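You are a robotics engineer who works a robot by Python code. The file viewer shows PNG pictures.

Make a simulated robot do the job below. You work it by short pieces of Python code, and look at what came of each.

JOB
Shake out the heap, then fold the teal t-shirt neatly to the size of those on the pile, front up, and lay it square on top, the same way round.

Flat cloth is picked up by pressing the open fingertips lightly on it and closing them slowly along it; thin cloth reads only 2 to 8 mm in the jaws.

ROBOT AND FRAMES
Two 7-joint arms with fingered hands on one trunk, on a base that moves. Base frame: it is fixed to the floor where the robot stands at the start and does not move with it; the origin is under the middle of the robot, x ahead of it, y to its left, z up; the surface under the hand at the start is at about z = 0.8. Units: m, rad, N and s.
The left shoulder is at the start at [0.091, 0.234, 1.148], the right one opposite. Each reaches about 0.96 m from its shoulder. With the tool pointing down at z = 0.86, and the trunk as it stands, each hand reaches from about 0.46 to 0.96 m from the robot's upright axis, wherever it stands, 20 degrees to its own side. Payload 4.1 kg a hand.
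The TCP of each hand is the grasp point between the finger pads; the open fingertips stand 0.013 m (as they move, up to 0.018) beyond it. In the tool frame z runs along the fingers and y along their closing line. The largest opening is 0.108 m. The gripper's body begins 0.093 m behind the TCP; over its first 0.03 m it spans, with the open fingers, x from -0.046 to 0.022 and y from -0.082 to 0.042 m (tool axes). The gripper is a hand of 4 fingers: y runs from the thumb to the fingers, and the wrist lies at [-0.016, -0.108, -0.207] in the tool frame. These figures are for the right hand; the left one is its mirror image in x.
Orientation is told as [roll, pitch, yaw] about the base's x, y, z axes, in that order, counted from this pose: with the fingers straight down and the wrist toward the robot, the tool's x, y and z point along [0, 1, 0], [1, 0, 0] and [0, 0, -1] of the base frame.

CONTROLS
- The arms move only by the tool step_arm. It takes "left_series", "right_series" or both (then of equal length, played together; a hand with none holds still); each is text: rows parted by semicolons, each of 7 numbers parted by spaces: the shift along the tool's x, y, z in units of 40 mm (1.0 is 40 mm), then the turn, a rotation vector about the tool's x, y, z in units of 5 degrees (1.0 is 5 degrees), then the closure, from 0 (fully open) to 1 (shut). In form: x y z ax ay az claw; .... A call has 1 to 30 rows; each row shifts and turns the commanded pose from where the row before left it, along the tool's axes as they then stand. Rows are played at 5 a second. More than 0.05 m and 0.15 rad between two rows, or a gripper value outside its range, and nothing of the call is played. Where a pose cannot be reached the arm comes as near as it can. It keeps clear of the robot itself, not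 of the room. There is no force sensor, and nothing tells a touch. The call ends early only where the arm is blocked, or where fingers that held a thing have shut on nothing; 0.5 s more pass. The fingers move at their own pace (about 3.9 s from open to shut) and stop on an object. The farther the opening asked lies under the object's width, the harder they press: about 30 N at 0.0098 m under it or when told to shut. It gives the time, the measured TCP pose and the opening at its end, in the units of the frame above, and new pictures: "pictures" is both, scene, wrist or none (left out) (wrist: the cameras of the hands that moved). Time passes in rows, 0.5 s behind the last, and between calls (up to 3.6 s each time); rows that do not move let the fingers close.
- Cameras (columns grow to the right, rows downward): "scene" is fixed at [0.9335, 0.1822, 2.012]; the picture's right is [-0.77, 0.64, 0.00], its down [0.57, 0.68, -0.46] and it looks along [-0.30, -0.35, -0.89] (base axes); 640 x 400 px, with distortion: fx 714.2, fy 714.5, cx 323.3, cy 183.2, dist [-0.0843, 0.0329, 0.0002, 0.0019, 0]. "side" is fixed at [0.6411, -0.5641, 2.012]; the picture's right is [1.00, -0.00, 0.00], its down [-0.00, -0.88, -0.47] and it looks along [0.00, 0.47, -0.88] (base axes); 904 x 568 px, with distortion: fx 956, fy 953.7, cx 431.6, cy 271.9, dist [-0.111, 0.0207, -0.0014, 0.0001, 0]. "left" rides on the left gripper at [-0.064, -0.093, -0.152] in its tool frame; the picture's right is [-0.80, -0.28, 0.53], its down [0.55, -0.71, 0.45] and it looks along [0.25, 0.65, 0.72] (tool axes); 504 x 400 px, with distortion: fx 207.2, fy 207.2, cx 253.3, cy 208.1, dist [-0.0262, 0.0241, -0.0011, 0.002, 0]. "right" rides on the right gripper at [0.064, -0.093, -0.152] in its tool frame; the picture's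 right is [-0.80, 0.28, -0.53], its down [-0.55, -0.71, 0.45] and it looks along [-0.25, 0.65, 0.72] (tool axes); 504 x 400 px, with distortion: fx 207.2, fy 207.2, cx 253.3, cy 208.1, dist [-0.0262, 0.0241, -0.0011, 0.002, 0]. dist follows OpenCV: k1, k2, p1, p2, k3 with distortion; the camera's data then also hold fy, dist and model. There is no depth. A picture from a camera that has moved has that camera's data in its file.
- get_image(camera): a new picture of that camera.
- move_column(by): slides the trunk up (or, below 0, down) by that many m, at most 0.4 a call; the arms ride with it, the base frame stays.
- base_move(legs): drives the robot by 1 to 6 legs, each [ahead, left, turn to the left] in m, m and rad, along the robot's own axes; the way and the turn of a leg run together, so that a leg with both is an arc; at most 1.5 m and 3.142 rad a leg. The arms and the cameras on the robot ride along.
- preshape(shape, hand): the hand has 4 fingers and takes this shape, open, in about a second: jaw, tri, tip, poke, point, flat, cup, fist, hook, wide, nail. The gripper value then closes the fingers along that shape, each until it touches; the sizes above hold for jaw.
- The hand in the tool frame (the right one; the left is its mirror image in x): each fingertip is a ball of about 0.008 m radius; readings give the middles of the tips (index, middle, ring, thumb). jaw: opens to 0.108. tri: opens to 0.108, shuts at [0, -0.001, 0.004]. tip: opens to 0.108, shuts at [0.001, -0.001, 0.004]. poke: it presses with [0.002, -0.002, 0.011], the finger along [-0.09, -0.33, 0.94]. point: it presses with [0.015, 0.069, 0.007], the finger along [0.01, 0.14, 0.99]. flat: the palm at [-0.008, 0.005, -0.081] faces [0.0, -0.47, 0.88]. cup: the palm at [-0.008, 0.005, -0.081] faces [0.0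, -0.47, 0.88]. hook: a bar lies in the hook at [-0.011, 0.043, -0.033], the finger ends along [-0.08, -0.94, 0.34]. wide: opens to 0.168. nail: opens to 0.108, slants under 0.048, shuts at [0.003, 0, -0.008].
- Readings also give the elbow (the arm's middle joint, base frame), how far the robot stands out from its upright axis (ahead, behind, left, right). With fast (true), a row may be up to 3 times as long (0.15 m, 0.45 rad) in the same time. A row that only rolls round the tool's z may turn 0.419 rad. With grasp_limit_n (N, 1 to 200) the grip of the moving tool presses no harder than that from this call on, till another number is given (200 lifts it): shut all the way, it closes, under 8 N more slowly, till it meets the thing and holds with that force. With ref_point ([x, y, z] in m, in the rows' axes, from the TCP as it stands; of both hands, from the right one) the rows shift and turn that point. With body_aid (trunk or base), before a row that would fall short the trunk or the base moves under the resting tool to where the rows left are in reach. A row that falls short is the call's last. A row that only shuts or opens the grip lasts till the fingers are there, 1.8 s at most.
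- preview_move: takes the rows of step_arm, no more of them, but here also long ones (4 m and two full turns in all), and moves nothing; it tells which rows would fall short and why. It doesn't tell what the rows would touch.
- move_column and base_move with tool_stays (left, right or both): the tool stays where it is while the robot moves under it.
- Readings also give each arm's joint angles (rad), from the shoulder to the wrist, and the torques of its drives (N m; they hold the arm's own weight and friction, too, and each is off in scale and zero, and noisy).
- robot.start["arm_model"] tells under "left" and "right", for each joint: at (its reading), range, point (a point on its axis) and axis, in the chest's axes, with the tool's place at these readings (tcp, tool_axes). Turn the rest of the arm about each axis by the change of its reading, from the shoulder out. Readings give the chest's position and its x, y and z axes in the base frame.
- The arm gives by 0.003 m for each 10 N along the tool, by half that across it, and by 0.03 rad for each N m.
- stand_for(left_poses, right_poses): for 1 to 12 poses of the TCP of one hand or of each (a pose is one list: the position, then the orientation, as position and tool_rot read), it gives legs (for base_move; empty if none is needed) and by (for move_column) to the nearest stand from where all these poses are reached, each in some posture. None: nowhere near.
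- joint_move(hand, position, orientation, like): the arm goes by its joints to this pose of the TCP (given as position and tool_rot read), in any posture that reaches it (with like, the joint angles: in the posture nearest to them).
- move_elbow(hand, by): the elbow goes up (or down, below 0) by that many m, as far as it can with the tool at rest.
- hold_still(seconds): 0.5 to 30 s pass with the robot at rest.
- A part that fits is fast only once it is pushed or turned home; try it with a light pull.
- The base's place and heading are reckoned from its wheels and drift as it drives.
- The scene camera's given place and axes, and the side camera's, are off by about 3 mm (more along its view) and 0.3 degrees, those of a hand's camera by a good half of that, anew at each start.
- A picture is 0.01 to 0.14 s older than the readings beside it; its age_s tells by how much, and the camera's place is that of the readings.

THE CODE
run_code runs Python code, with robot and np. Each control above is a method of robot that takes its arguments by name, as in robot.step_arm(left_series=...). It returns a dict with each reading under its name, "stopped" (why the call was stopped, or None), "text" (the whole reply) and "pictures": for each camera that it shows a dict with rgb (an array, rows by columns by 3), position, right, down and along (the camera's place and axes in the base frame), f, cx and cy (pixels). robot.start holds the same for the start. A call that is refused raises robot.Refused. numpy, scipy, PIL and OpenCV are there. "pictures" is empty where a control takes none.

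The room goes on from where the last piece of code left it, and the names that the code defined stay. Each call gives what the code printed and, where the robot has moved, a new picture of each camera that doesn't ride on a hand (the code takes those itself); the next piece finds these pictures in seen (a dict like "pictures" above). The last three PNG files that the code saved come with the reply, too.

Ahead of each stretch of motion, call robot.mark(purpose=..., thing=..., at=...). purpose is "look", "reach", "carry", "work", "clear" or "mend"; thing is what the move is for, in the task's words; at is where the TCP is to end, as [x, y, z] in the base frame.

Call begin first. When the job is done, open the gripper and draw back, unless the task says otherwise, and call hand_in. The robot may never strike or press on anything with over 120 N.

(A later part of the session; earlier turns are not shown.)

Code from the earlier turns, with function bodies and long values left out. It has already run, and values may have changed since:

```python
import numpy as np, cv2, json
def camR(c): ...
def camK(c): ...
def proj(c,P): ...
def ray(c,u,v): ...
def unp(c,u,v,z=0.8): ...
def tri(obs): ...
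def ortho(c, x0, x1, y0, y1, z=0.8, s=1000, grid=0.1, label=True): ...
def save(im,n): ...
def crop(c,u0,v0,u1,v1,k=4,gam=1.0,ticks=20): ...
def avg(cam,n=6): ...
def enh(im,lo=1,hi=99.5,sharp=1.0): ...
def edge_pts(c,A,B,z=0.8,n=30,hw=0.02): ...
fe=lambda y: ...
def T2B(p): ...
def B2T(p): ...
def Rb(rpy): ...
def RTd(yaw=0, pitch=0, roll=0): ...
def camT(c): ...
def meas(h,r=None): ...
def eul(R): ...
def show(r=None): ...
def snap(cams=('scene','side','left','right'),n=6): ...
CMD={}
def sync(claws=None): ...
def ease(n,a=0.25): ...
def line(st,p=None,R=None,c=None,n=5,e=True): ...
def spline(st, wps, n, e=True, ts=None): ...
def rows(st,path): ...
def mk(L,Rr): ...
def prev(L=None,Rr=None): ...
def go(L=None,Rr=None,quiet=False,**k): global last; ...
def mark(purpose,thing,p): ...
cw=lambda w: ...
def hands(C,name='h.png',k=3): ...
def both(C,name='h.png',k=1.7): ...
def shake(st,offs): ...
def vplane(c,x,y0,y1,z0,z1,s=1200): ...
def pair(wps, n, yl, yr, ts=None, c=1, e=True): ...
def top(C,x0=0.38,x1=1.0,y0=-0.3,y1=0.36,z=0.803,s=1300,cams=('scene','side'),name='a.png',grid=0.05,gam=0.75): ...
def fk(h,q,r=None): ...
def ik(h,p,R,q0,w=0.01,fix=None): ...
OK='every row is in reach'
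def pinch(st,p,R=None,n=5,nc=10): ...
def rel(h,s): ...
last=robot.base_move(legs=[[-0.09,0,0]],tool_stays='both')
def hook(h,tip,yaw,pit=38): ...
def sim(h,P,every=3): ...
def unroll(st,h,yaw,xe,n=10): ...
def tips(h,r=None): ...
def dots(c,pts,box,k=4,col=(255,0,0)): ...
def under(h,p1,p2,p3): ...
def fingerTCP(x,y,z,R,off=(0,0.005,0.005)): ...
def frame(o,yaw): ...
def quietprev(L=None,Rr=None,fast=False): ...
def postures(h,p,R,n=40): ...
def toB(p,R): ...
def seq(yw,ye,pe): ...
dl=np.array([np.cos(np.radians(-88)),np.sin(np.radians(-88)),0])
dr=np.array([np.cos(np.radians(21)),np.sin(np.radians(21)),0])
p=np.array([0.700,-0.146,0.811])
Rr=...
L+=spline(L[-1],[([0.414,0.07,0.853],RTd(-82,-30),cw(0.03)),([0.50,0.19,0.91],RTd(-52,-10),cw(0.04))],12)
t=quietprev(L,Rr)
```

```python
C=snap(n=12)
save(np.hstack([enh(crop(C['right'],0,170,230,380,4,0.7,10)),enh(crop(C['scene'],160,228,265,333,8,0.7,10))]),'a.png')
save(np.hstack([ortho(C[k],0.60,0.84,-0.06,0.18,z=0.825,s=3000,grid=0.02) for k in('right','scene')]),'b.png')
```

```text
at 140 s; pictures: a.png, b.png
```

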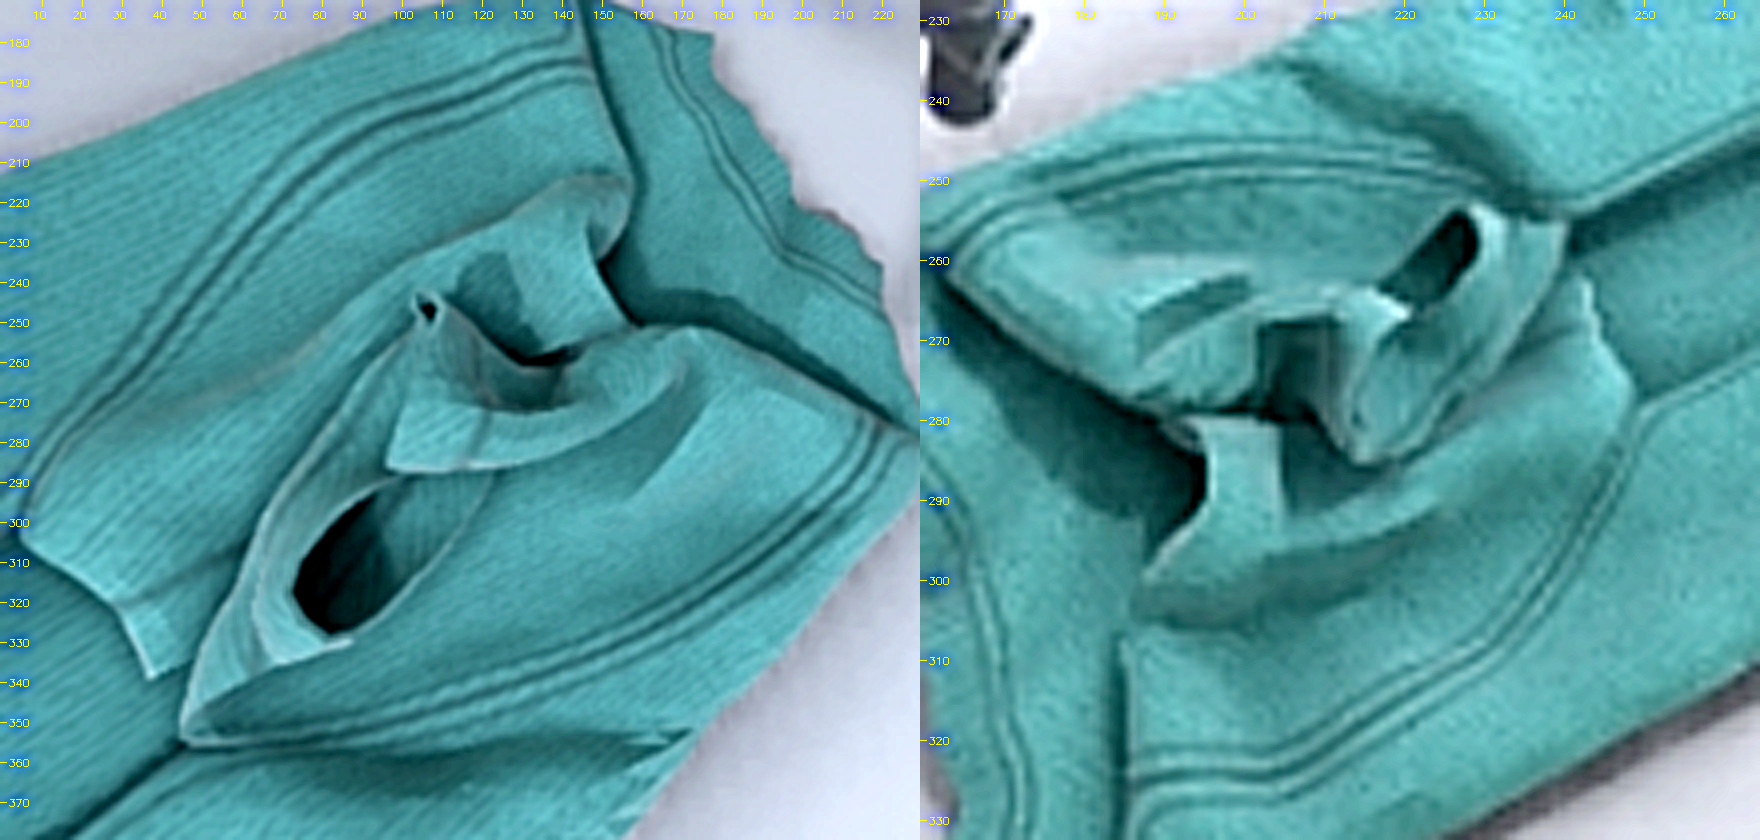

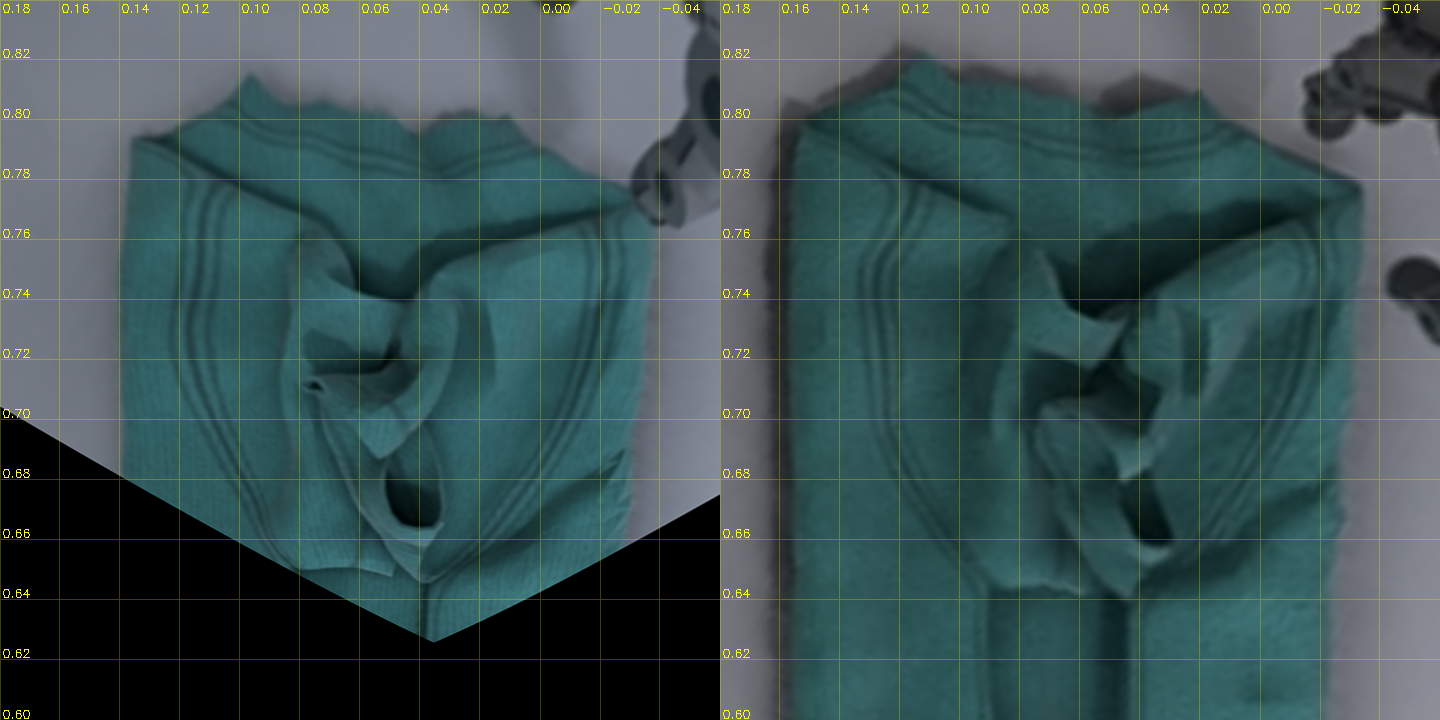

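```python
for n,o in dict(rc_in=[(106,245),(215,284)],rc_top=[(97,286),(220,267)],rc_bot=[(86,330),(228,253)],rarm=[(46,354),(240,255)],rsh=[(172,252),(185,276)],lple=[(148,215),(188,300)],lcuffb=[(37,339),(243,263)],larm=[(7,305),(248,278)],lsh=[(146,185),(185,324)],lcol=[(177,177),(163,333)]).items():
    P,r=tri([(C['right'],*o[0]),(C['scene'],*o[1])]);print(n,P.round(3),r)
```

```text
rc_in [0.706 0.074 0.838] [0.0033 0.0033]
rc_top [0.684 0.052 0.84 ] [0.0021 0.0021]
rc_bot [0.662 0.033 0.835] [0.0038 0.0038]
rarm [0.642 0.039 0.815] [0.0028 0.0028]
rsh [0.744 0.034 0.834] [0.0012 0.0012]
lple [0.756 0.077 0.83 ] [0.0007 0.0007]
lcuffb [0.643 0.052 0.806] [0.0028 0.0028]
larm [0.647 0.083 0.81 ] [0.0019 0.0019]
lsh [0.78  0.109 0.822] [0.0011 0.0011]
lcol [0.82  0.102 0.816] [0.002 0.002]
at 140 s; pictures: none, as the robot has not moved
```

```python
show()
L=spline(CMD['left'],[([0.60,0.11,0.905],RTd(-52,-3),cw(0.04)),([0.675,0.047,0.872],RTd(-52,0),cw(0.04))],10)
Rr=line(CMD['right'],[0.778,-0.11,0.885],RTd(10,0),cw(0.04),n=6)
L2=L+line(L[-1],[0.674,0.047,0.833],n=3)+line((np.array([0.674,0.047,0.833]),L[-1][1],1),[0.668,0.09,0.831],RTd(-58,-28),n=6)
t=quietprev(L2,Rr);print(t)
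if OK in t:
    mark('mend','right cuff of the teal t-shirt',L[-1][0])
    go(L,Rr)
    C=snap(n=4)
    print(tips('left').round(3))
    save(np.hstack([dots(C['left'],[[0.706,0.074,0.838],[0.684,0.052,0.84],[0.662,0.033,0.835],[0.642,0.039,0.815]],(190,150,400,350)),cv2.resize(crop(C['right'],0,100,260,348,3,0.8),(839,800))]),'h.png')
```

```text
t 140.0 stopped None
left [0.4992 0.1921 0.9096] ypr [-52.   -9.8  -0.1] w 0.0384 elb [0.22 0.55 1.24] q [ 1.56  1.44 -1.92  2.3   0.8  -0.28  0.79] tau [15.53, 6.76, 7.08, -0.51, -1.03, 0.7, 0.21]
right [ 0.7757 -0.0142  0.8859] ypr [16.   0.1  0.1] w 0.0395 elb [ 0.41 -0.27  1.11] q [ 1.42  0.41 -1.09  0.74 -1.98  0.98 -2.79] tau [39.7, 7.27, 5.75, 2.42, 0.43, -0.63, -0.02]
base [-0.0631 -0.0023] 0.21 chest z 1.1291
every row is in reach
t 143.1 stopped None
left [0.675  0.0491 0.8723] ypr [-52.3  -0.1  -0.2] w 0.0384 elb [0.39 0.34 1.25] q [ 1.75  0.74 -1.97  1.59  1.7  -0.35  0.28] tau [25.11, 9.51, 7.15, -4.2, -0.88, 0.77, 0.19]
right [ 0.7776 -0.1099  0.8853] ypr [10.1  0.1 -0.1] w 0.0383 elb [ 0.4  -0.34  1.11] q [ 1.36  0.59 -1.1   0.88 -1.98  0.99 -2.72] tau [40.36, 7.55, 6.44, 2.46, 0.3, -0.55, 0.06]
base [-0.0631 -0.0023] 0.21 chest z 1.1306
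 err left [-0.   2.1  0.3] [-0.2  0.1 -0.3]; err right [-0.4  0.1  0.3] [-0.1  0.1  0.1];
["left joints allow a turn about the tool's z of: [0.0, 0.0]", "right joints allow a turn about the tool's z of: [1.222, -0.175]"]
[[0.684 0.023 0.869]
 [0.7   0.034 0.868]
 [0.714 0.044 0.871]
 [0.66  0.073 0.869]]
at 143 s; pictures: scene, side, h.png
```

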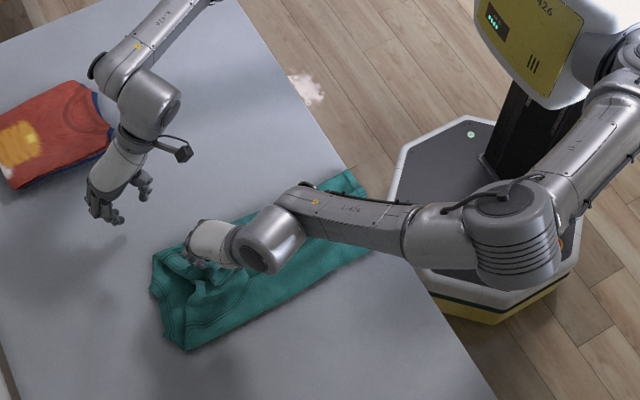

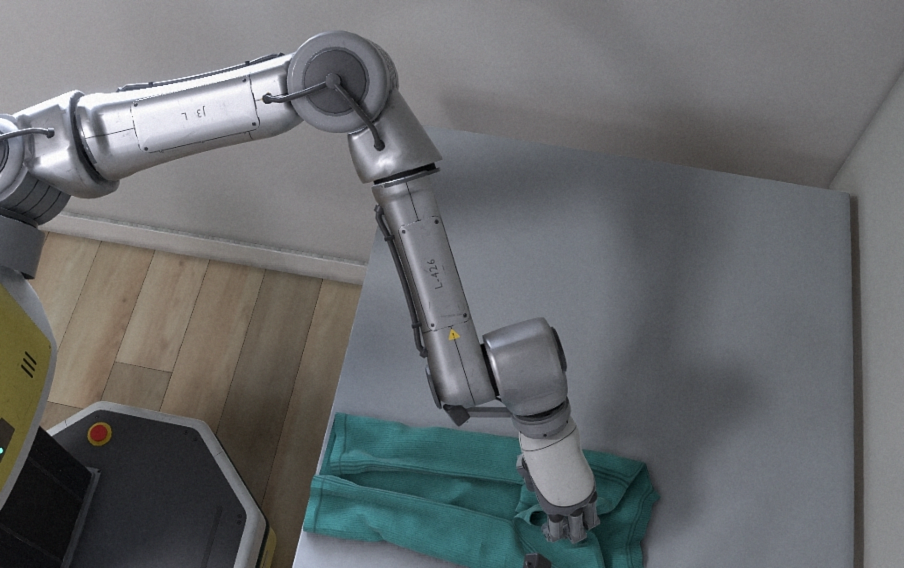

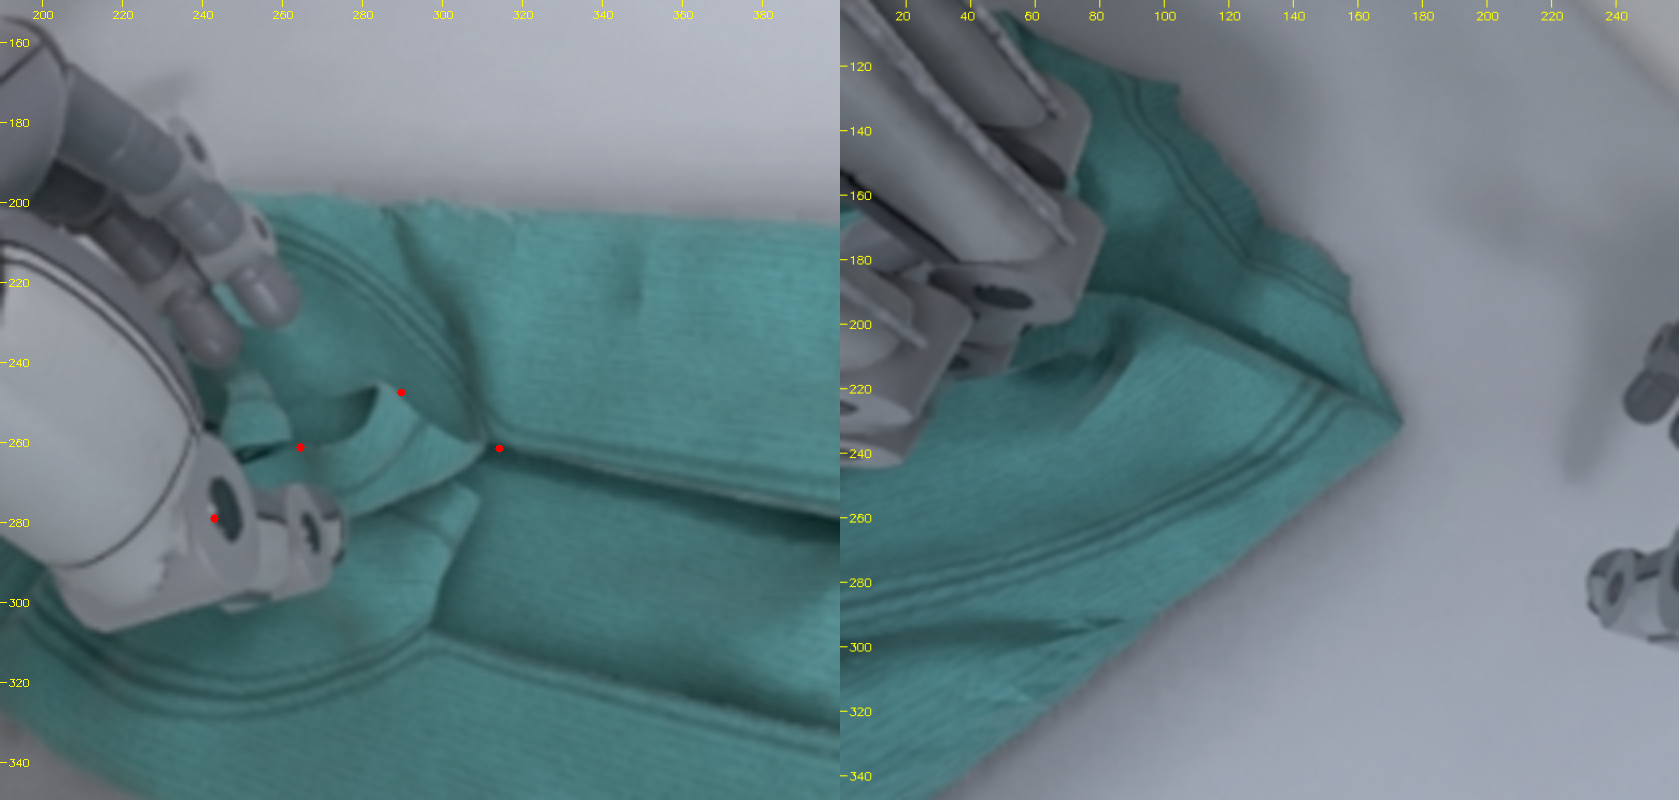

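```python
L=line(CMD['left'],[0.674,0.045,0.833],n=4)
L+=line(L[-1],[0.675,0.047,0.834],c=1,n=8,e=False)
L+=spline(L[-1],[([0.672,0.068,0.840],RTd(-54,-12),1),([0.668,0.088,0.832],RTd(-58,-28),1)],8)
t=quietprev(L,None);print(t)
if OK in t:
    mark('mend','right cuff of the teal t-shirt',L[-1][0])
    go(L,None)
    C=snap(n=3);both(C);top(C,x0=0.34,x1=0.92,z=0.815)
```

```text
every row is in reach
t 149.0 stopped None
left [0.6673 0.0901 0.8316] ypr [-57.8 -27.8  -0.2] w 0.0036 elb [0.33 0.46 1.1 ] q [ 1.22  0.96 -1.62  1.66  0.96  0.06  0.46] tau [22.18, 10.27, 8.64, -0.48, -0.78, 1.09, 0.13]
right [ 0.7784 -0.1089  0.8855] ypr [10.2  0.1 -0.1] w 0.0383 elb [ 0.4  -0.34  1.11] q [ 1.36  0.59 -1.1   0.87 -1.98  0.99 -2.72] tau [40.21, 7.62, 6.35, 2.0, 0.4, -0.65, 0.0]
base [-0.0631 -0.0023] 0.21 chest z 1.1313
 err left [-0.7  2.1 -0.4] [0.1 0.2 0.1];
["left joints allow a turn about the tool's z of: [5.061, 0.0]"]
at 149 s; pictures: scene, side, h.png, a.png
```

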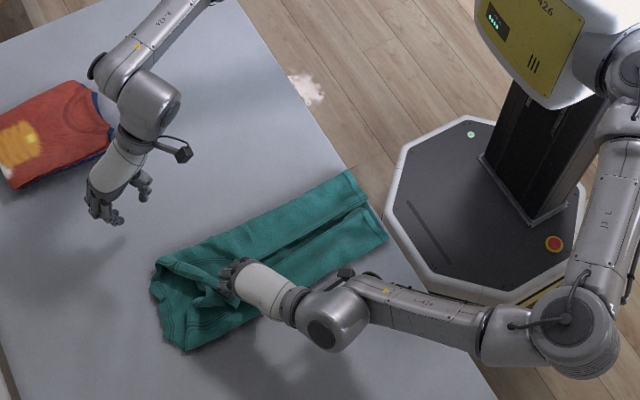

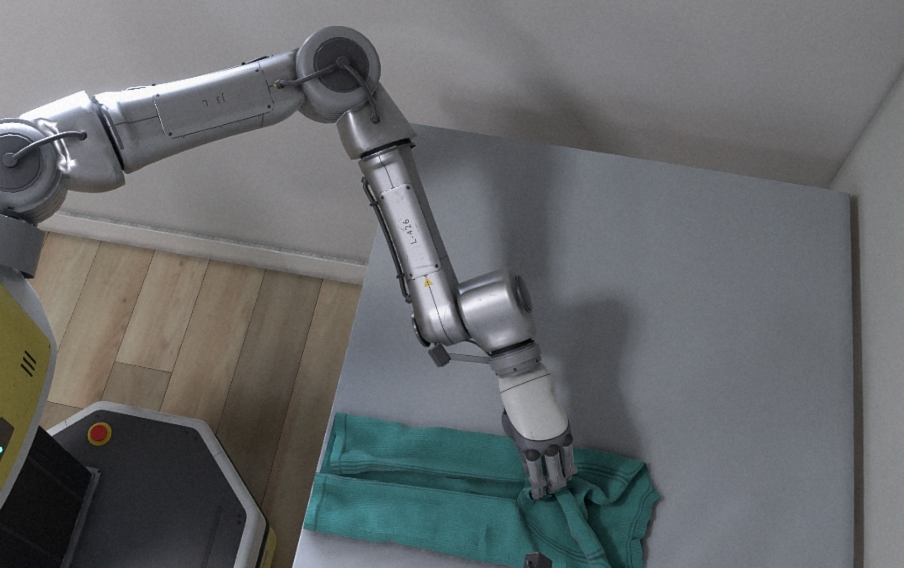

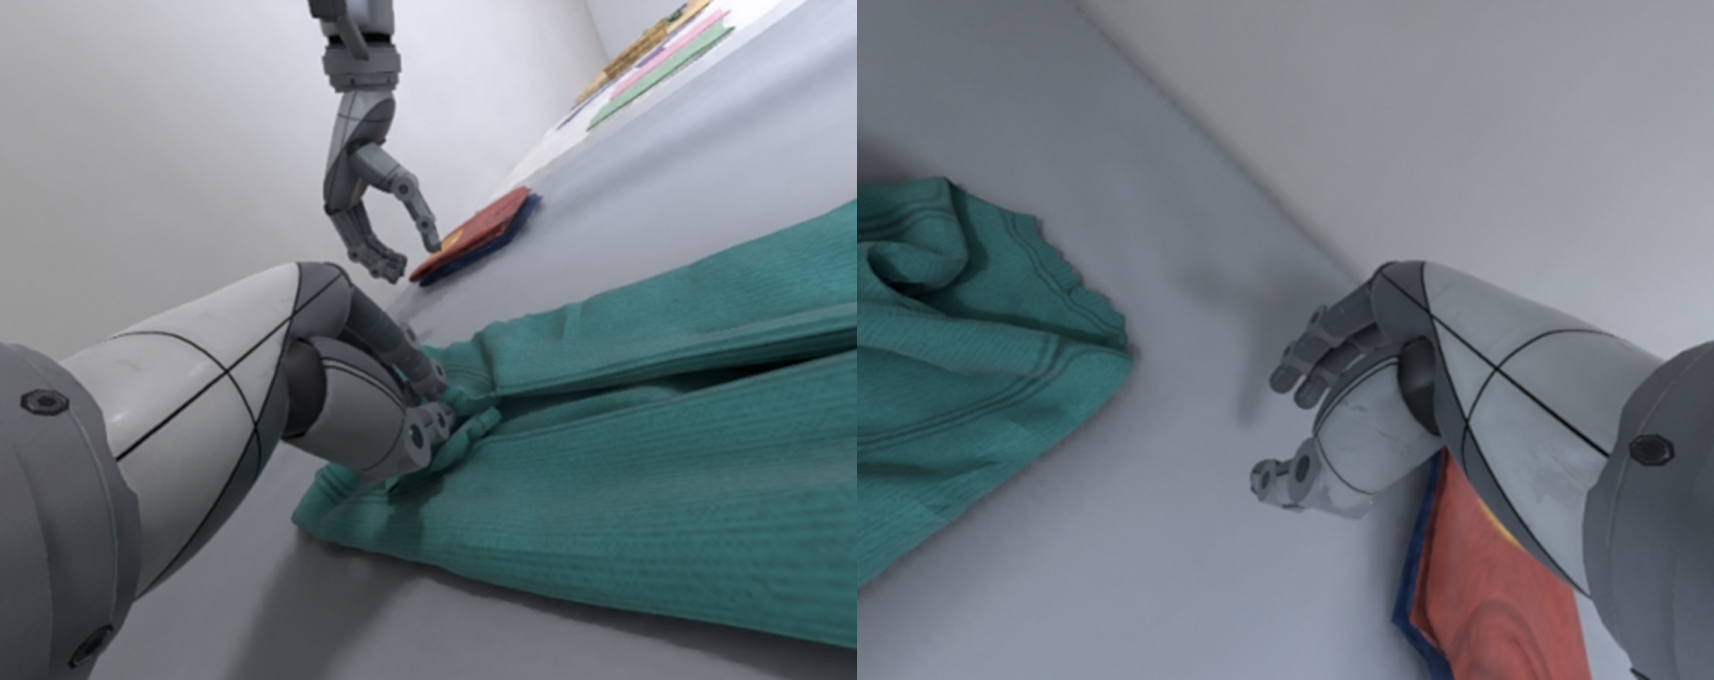

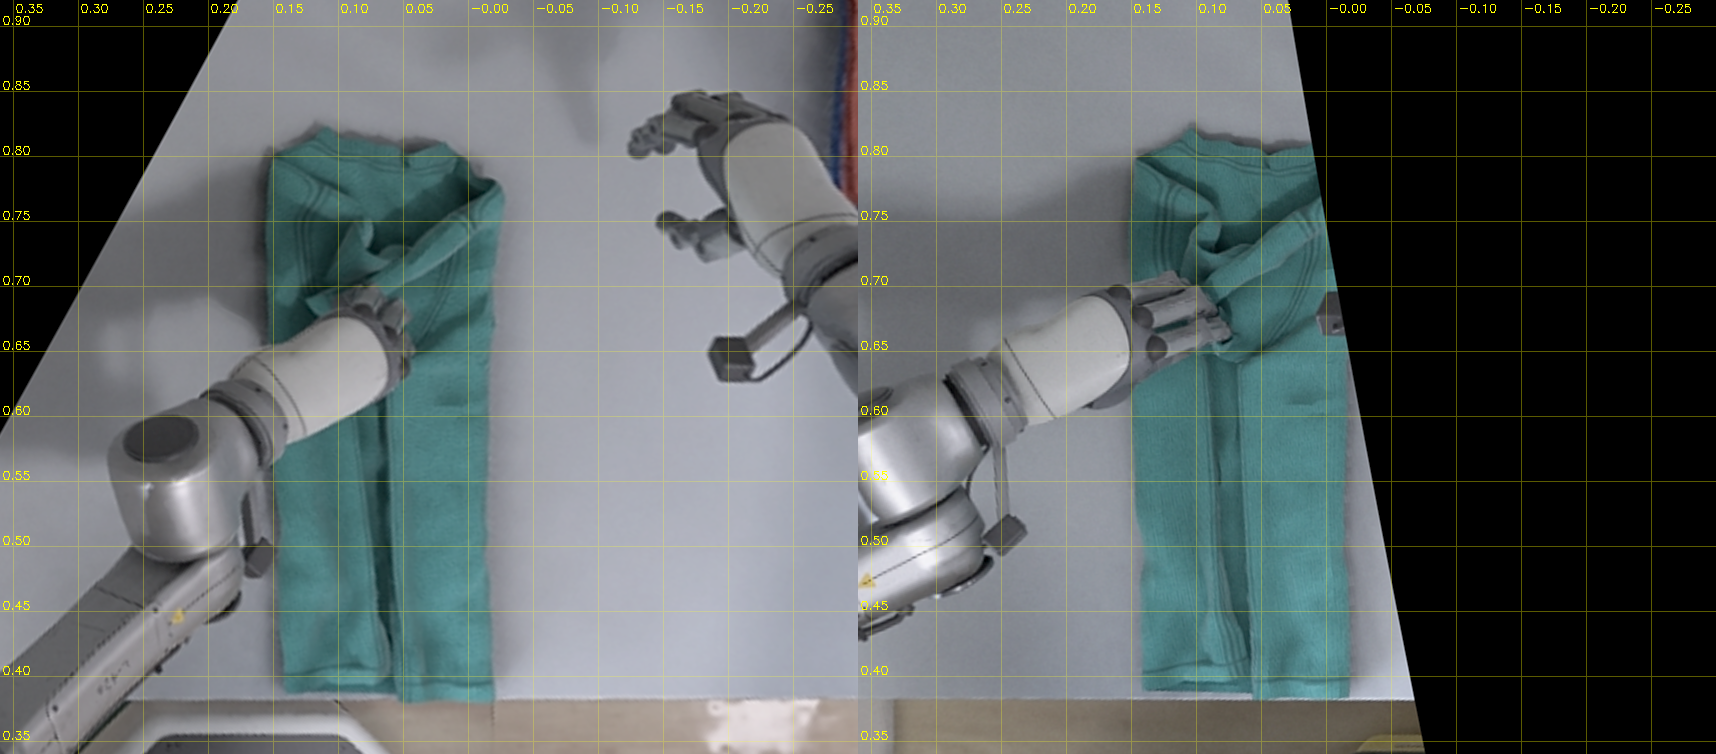

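```python
L=line(CMD['left'],[0.677,0.069,0.833],RTd(-56,-32),n=5)
L+=line(L[-1],[0.676,0.071,0.837],c=cw(0.022),n=5,e=False)
L+=spline(L[-1],[([0.668,0.095,0.862],RTd(-52,-24),cw(0.03)),([0.72,0.135,0.895],RTd(-35,-8),cw(0.036)),([0.775,0.135,0.875],RTd(-20,0),cw(0.036))],14)
Rr=[CMD['right']]*16+line(CMD['right'],[0.762,-0.02,0.875],RTd(17,0),cw(0.036),n=8)
t=quietprev(L,Rr);print(t)
if OK in t:
    mark('reach','shoulders of the teal t-shirt',L[-1][0])
    go(L,Rr)
    C=snap(n=6);both(C);top(C,x0=0.34,x1=0.92,z=0.815)
    save(np.hstack([ortho(C[k],0.62,0.86,-0.07,0.19,z=0.815,s=3000,grid=0.02) for k in('left','right')]),'b.png')
    print(tips('left').round(3),tips('right').round(3))
```

```text
every row is in reach
t 156.0 stopped None
left [0.7747 0.1359 0.8738] ypr [-20.1   0.1   0. ] w 0.0344 elb [0.39 0.37 1.14] q [ 1.43  0.74 -1.52  1.31  1.22 -0.77  0.72] tau [25.9, 10.52, 8.02, -2.27, -1.36, 0.64, 0.13]
right [ 0.7625 -0.0202  0.8757] ypr [16.8  0.2  0.1] w 0.035 elb [ 0.41 -0.29  1.11] q [ 1.39  0.46 -1.12  0.84 -1.98  0.97 -2.74] tau [39.29, 5.92, 6.92, 2.47, 0.47, -0.57, -0.05]
base [-0.0631 -0.0023] 0.21 chest z 1.1306
 err left [-0.3  0.9 -1.2] [ 0.   0.1 -0.1]; err right [ 0.5 -0.2  0.7] [ 0.1  0.2 -0.2];
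["left joints allow a turn about the tool's z of: [0.873, -0.873]", "right joints allow a turn about the tool's z of: [1.047, 0.0]"]
[[0.795 0.119 0.869]
 [0.802 0.136 0.869]
 [0.809 0.153 0.873]
 [0.751 0.146 0.871]] [[ 0.784 -0.004  0.87 ]
 [ 0.79  -0.023  0.871]
 [ 0.795 -0.039  0.875]
 [ 0.738 -0.029  0.873]]
at 156 s; pictures: scene, side, h.png, a.png, b.png
```

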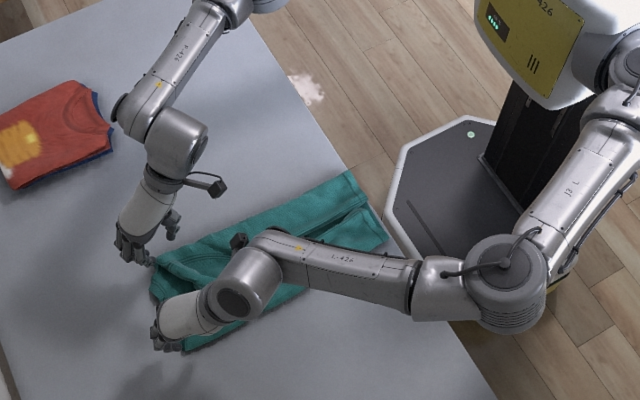

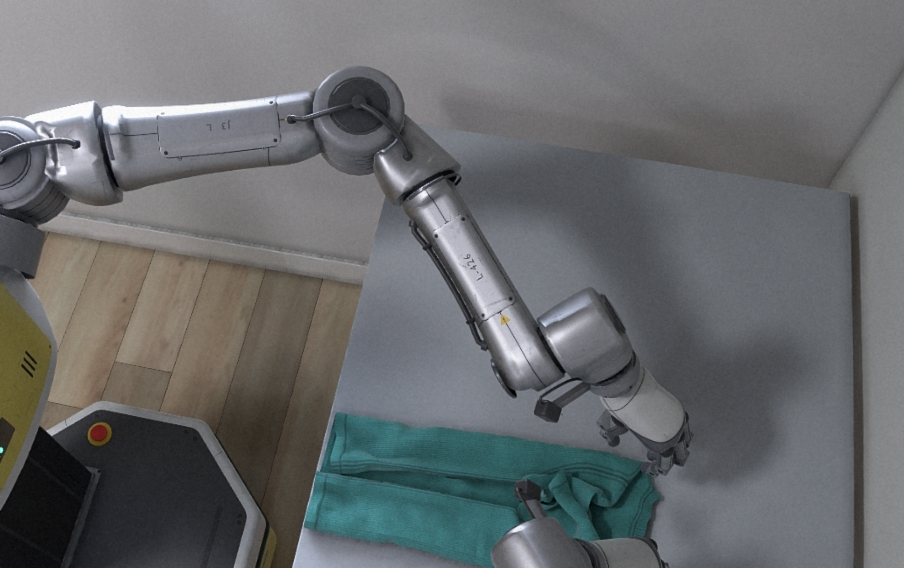

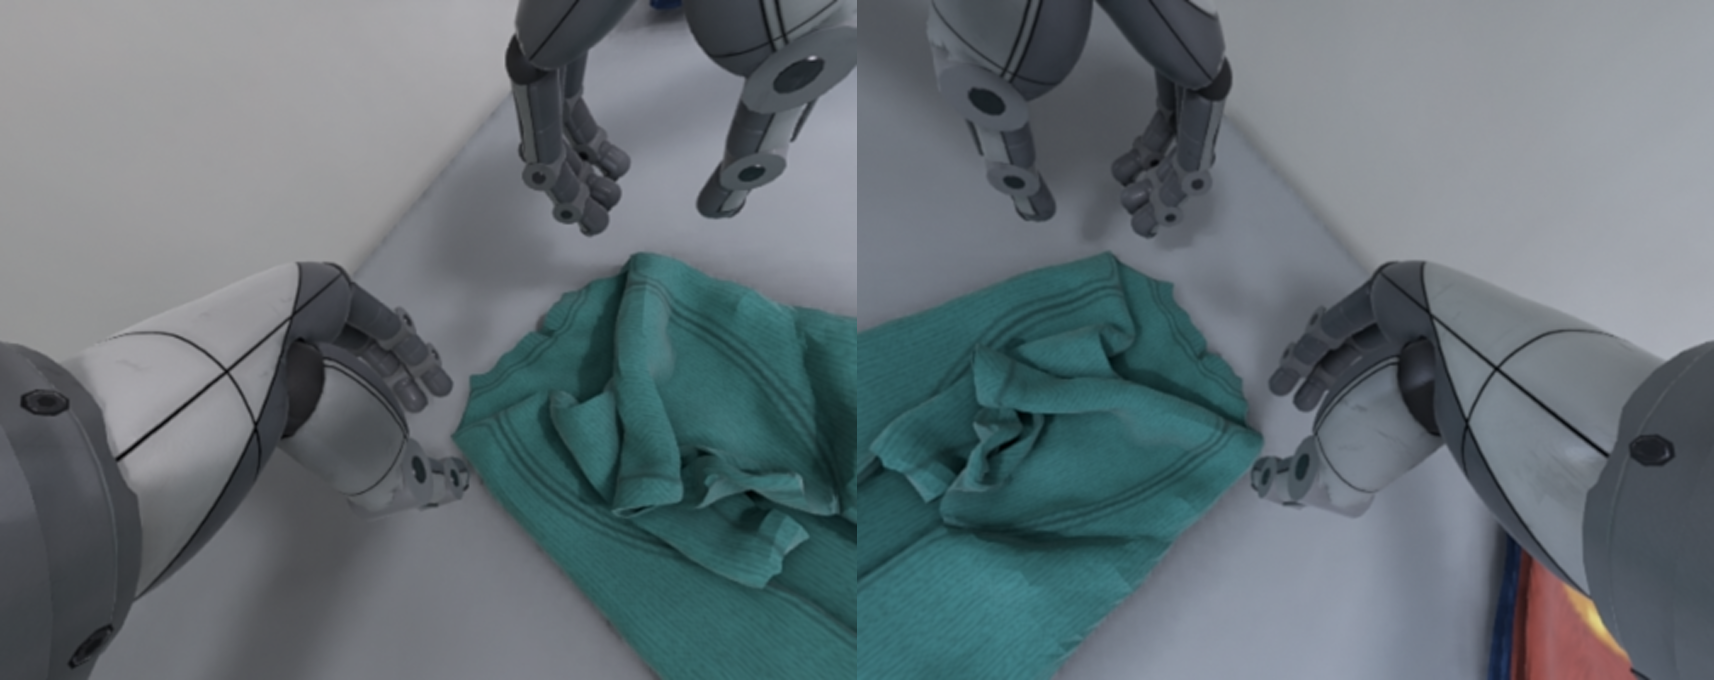

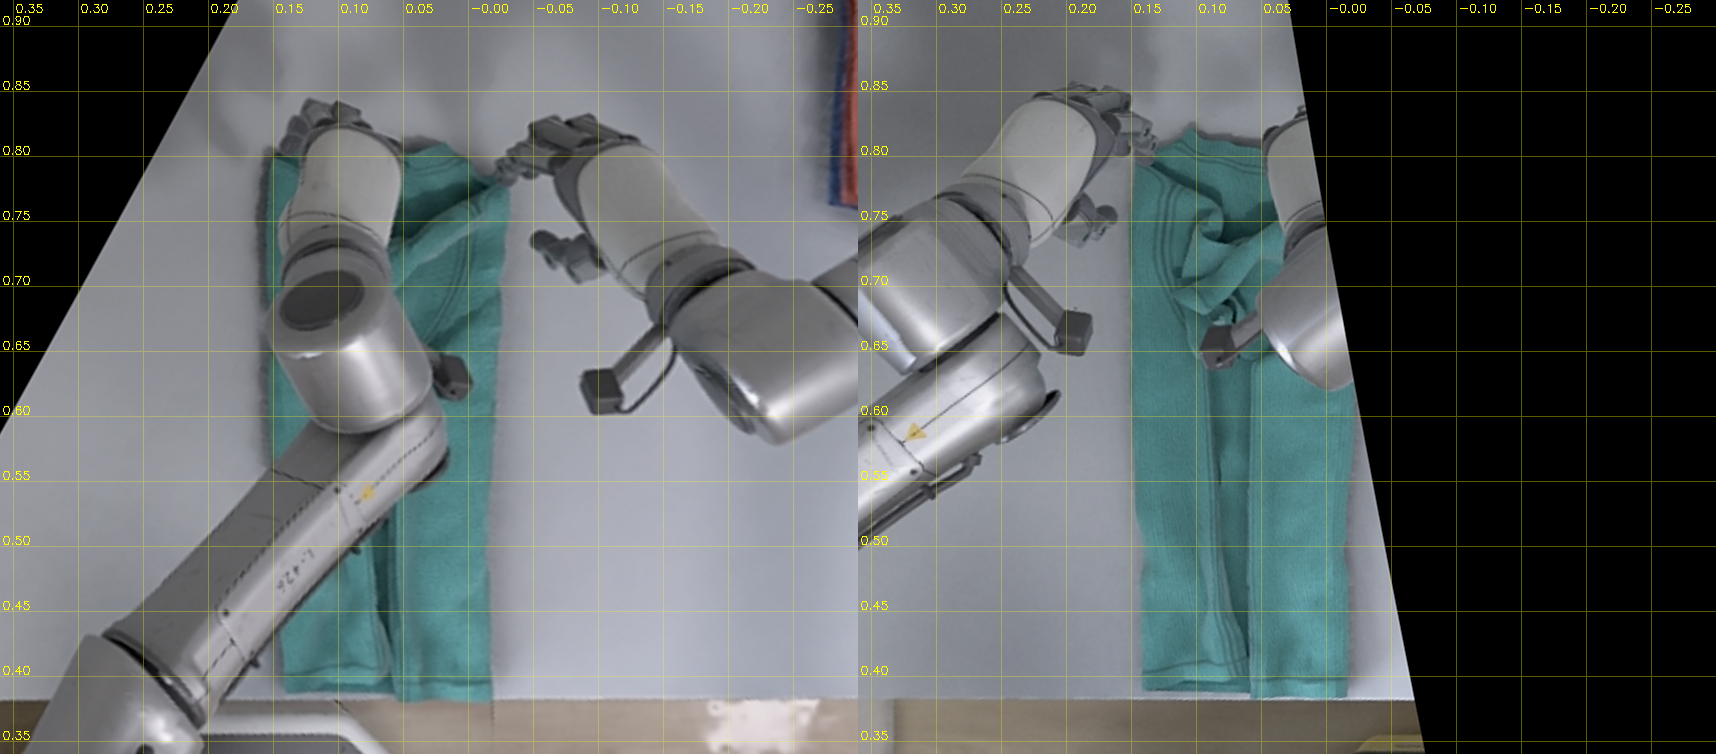

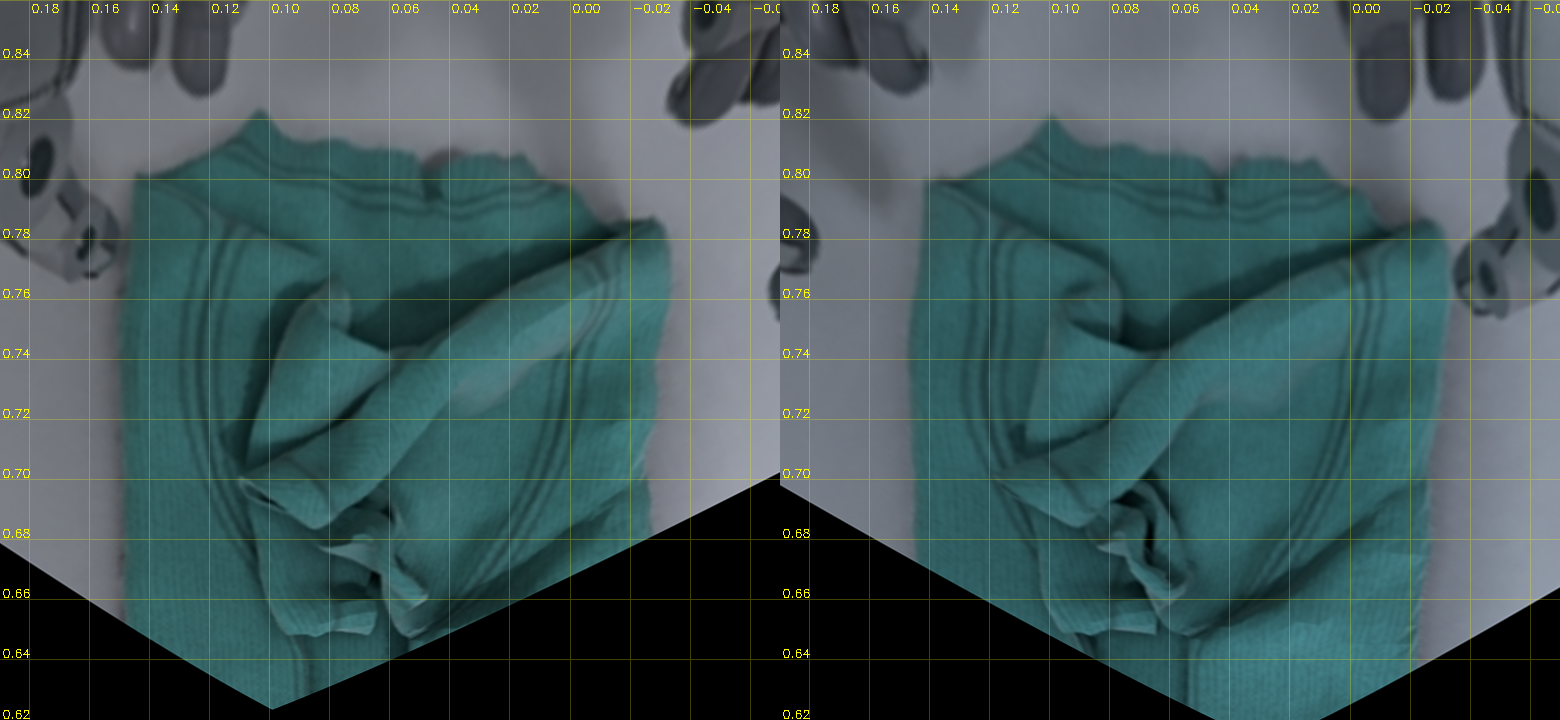

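```python
def heightmap(cs,x0,x1,y0,y1,zs=np.arange(0.796,0.875,0.001),s=1000,win=5,sig=3):
    sc_=[]
    for z in zs:
        gs=[]
        for c in cs:
            im=ortho(c,x0,x1,y0,y1,z=z,s=s,grid=0).astype(np.float32)
            g=np.log(im[...,1]+8)+0.7*np.log(im[...,0]+8);g=g-cv2.GaussianBlur(g,(0,0),win);gs.append(g)
        bl=lambda a:cv2.GaussianBlur(a,(0,0),sig)
        n=0;t=0
        for i in range(len(gs)):
            for j in range(i):
                t=t+bl(gs[i]*gs[j])/np.sqrt(bl(gs[i]**2)*bl(gs[j]**2)+1e-9);n+=1
        sc_.append(t/n)
    sc_=np.array(sc_);sc_=np.array([cv2.GaussianBlur(a,(0,0),2) for a in sc_]);return zs[sc_.argmax(0)],sc_.max(0)
H,Q=heightmap([C['left'],C['right']],0.62,0.84,-0.05,0.17)
vis=cv2.applyColorMap(np.clip((H-0.8)/0.06*255,0,255).astype(np.uint8),cv2.COLORMAP_JET)[...,::-1].copy();vis[Q<0.45]=0
save(np.hstack([cv2.resize(vis,None,fx=3,fy=3,interpolation=cv2.INTER_NEAREST),ortho(C['left'],0.62,0.84,-0.05,0.17,z=0.825,s=3000,grid=0.02)]),'a.png')
np.set_printoptions(linewidth=200)
print(np.where(Q>0.45,(H-0.8)*1000,-1).round()[5::10,5::10].astype(int))
```

```text
[[-4 -1 -1 -4 -4 -1 35  8  0  0 -3 -3 -3 -3 -3 -4 -1 74 43 -3 -1 13]
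 [-3 -4 -4 -4 -4 -1 36  8 15 12 10  8  7 10  7  4  0 72 74 -3 -4 -1]
 [-4  2 10 14 -1 27 38 11 31 28 26 23 25 23 20  4  6  2  4  0 -4 -4]
 [-3  3  4 27 33  5 14 45 47 41 37 38 39 36 31 -4  6  9  9  5  4  0]
 [-1 -1  7 58 17 59 17 55 59 48 50 51 53 48  7  1  6 13 10 18 14 11]
 [-1 -1  8 -1 66 19 20 18 70 51 64 65 64  2  8 11 15 16 15 19 17 74]
 [-1 -1 69 49 19 19 20 23 22 18 72  2  8  9 14 70 21 20 68 20 24 -1]
 [-2  1  5 11 13 32 18 19 21 74  5  4  8 74 24 24 24 73 25 74 -1 -1]
 [ 0  5  7  9  8  7 22 -1 25 22  3 58 27 28 26 29 30 -1 22 74 16  1]
 [ 2  6  7 11  9 21 21 27  4 -1 27 30 32 30 34 34 11 11 13 14 14  6]
 [ 1  6  9 13 11 -1 23 25 32 43 40 34 37 37 12 15  9 10 12 14 15  2]
 [ 1  3  8 14 12 -1 22 24 29 30 33 37 43 23  8  8 10 12 19 66 61 61]
 [ 0  2  7 14 11 10 19 24 23 25 30 32 31  7  6  9 11 13 20 19 -2 -1]
 [-1  1  6 12  8 -1 72 27 26 30 30 30 -1  8  6 10 12 13 19 17 12 -1]
 [-4  2  6 11  6 17 -1 36 36 31 30 26 13  7  7 12 13 19 19 17 13 -4]
 [-4  1 -1 11  6 17 15 30 29 30 -1 -1 19  7 11 12 14 74 -1 -1 -1 -1]
 [-1 -1 -1 -1 -1 -1 15 17 16 26 -1  6 20 10 12 13 63 11 -1 -1 -1 -1]
 [-1 -1 -1 -1 -1 -1 16 20 14 13 -1 35 -1 11 51 54 -3 -1 -1 -1 -1 -1]
 [-1 -1 -1 -1 -1 -1 -1 38 19 19 73 -1 -1 50 53 -1 -1 -1 -1 -1 -1 -1]
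 [-1 -1 -1 -1 -1 -1 -1 -1 -1  7 -1 -1 -1 -1 -1 -1 -1 -1 -1 -1 -1 -1]
 [-1 -1 -1 -1 -1 -1 -1 -1 -1 67 73 -1 -1 -1 -1 -1 -1 -1 -1 -1 -1 -1]
 [-1 -1 -1 -1 -1 -1 -1 -1 -1 20 38 -1 -1 -1 -1 -1 -1 -1 -1 -1 -1 -1]]
at 156 s; pictures: a.png
```

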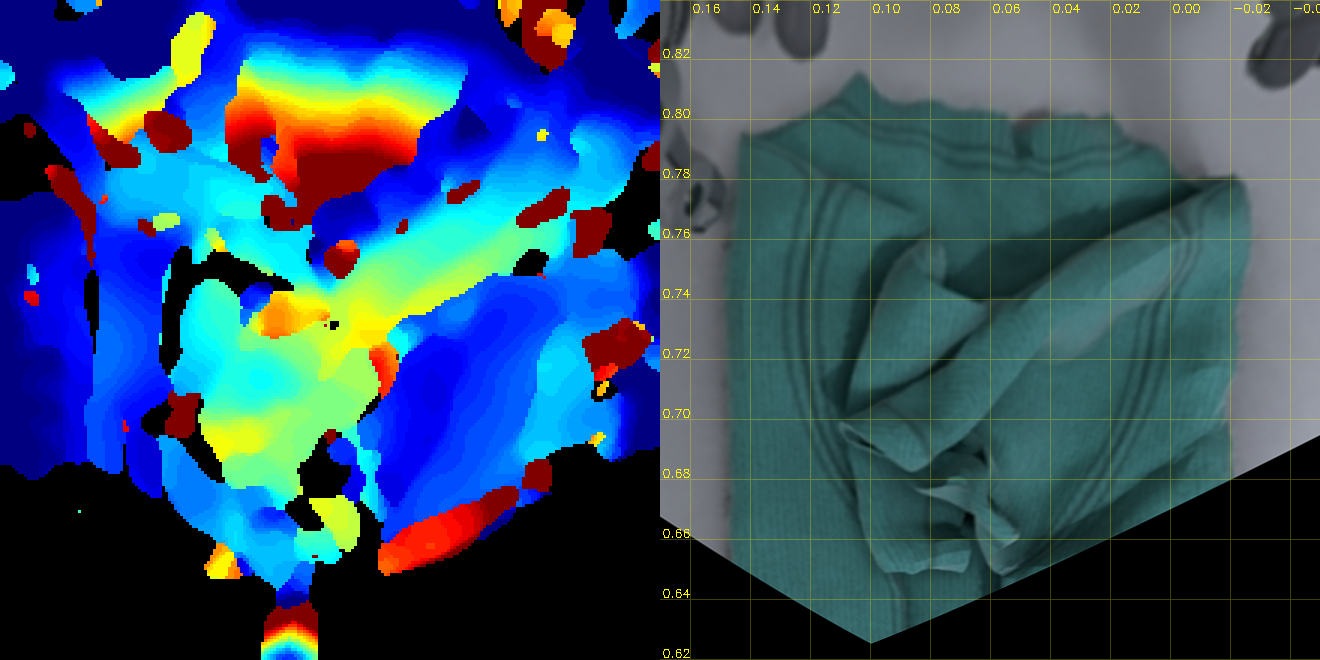

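```python
def dirv(y): return np.array([np.cos(np.radians(y)),np.sin(np.radians(y)),0])
p=np.array([0.787,0.119,0.812]);L=line(CMD['left'],p,n=6);L+=line(L[-1],p-0.013*dirv(-20),c=1,n=9,e=False)
p=np.array([0.768,-0.005,0.8115]);Rr=line(CMD['right'],p,n=6);Rr+=line(Rr[-1],p-0.013*dirv(17),c=1,n=9,e=False)
def half(sl,sr,ye,pe,xe=0.43,n=14):
    a=spline(sl,[([0.755,0.125,0.865],RTd(-20,-4),1),([0.67,0.126,0.935],RTd(-22,-12),1),([0.59,0.127,0.958],RTd(-24,-20),1),([0.49,0.128,0.915],RTd(-(24+ye)/2,(pe-20)/2),1),([xe,0.128,0.858],RTd(-ye,pe),1)],n)
    b=spline(sr,[([0.742,-0.008,0.865],RTd(18,-4),1),([0.664,-0.008,0.935],RTd(20,-12),1),([0.59,-0.008,0.958],RTd(23,-20),1),([0.49,-0.008,0.915],RTd((24+ye)/2,(pe-20)/2),1),([xe,-0.008,0.858],RTd(ye,pe),1)],n)
    return a,b
for ye,pe in[(25,-35),(30,-40),(30,-30),(35,-45)]:
    a,b=half(L[-1],Rr[-1],ye,pe,0.41);kw,m=mk(L[5::9]+a,Rr[5::9]+b);print(ye,pe,robot.preview_move(**kw)['text'].split('\nleft fingertips')[0][:300])
t=quietprev(L,Rr);print(t)
if OK in t:
    mark('reach','shoulders of the teal t-shirt',L[-1][0])
    go(L,Rr)
    C=snap(n=1);both(C)
    print(last['left_fingertips'],last['right_fingertips'])
```

```text
25 -35 right hand would fall short: row 13, 14, 15, 16 (row 13: joint 5 at its end (1 is at the shoulder); short by 0.011 m and 0.017 rad; another posture of the arm reaches the last pose; with body_aid the robot looks for a place from which the rows are in reach)
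30 -40 right hand would fall short: row 13, 14, 15, 16 (row 13: joint 5 at its end (1 is at the shoulder); short by 0.017 m and 0.035 rad; another posture of the arm reaches the last pose; with body_aid the robot looks for a place from which the rows are in reach)
30 -30 right hand would fall short: row 14, 15, 16 (row 14: joint 5 at its end (1 is at the shoulder); short by 0.009 m and 0.017 rad; another posture of the arm reaches the last pose; with body_aid the robot looks for a place from which the rows are in reach)
35 -45 every row is in reach
every row is in reach
t 159.5 stopped None
left [0.7753 0.1233 0.8148] ypr [-20.1  -0.2  -0.1] w 0.0095 elb [0.39 0.35 1.11] q [ 1.36  0.66 -1.54  1.24  1.14 -0.69  0.76] tau [22.24, 10.39, 5.1, -3.16, -0.9, -0.28, 0.09]
right [ 0.7557 -0.0085  0.814 ] ypr [16.8  0.1  0.2] w 0.0065 elb [ 0.4  -0.27  1.07] q [ 1.31  0.39 -1.12  0.79 -2.05  0.9  -2.73] tau [36.6, 6.19, 6.03, 2.15, 0.51, -0.28, -0.16]
base [-0.0632 -0.0023] 0.21 chest z 1.1307
 err left [ 0.5 -0.2  2.8] [-0.2 -0.2 -0.1]; err right [0.2 0.3 2.5] [ 0.2  0.2 -0.2];
["left joints allow a turn about the tool's z of: [0.698, -0.698]", "right joints allow a turn about the tool's z of: [1.047, 0.0]"]
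[[-0.0039, 0.0134, 0.0042], [0.0098, 0.0109, 0.003], [0.0277, 0.0078, 0.0012], [-0.0033, -0.0015, -0.0007]] [[0.0166, 0.0094, 0.0025], [-0.0087, 0.01, 0.0035], [-0.0271, 0.0071, 0.0009], [0.0025, 0.0009, -0.0023]]
at 160 s; pictures: scene, side, h.png
```

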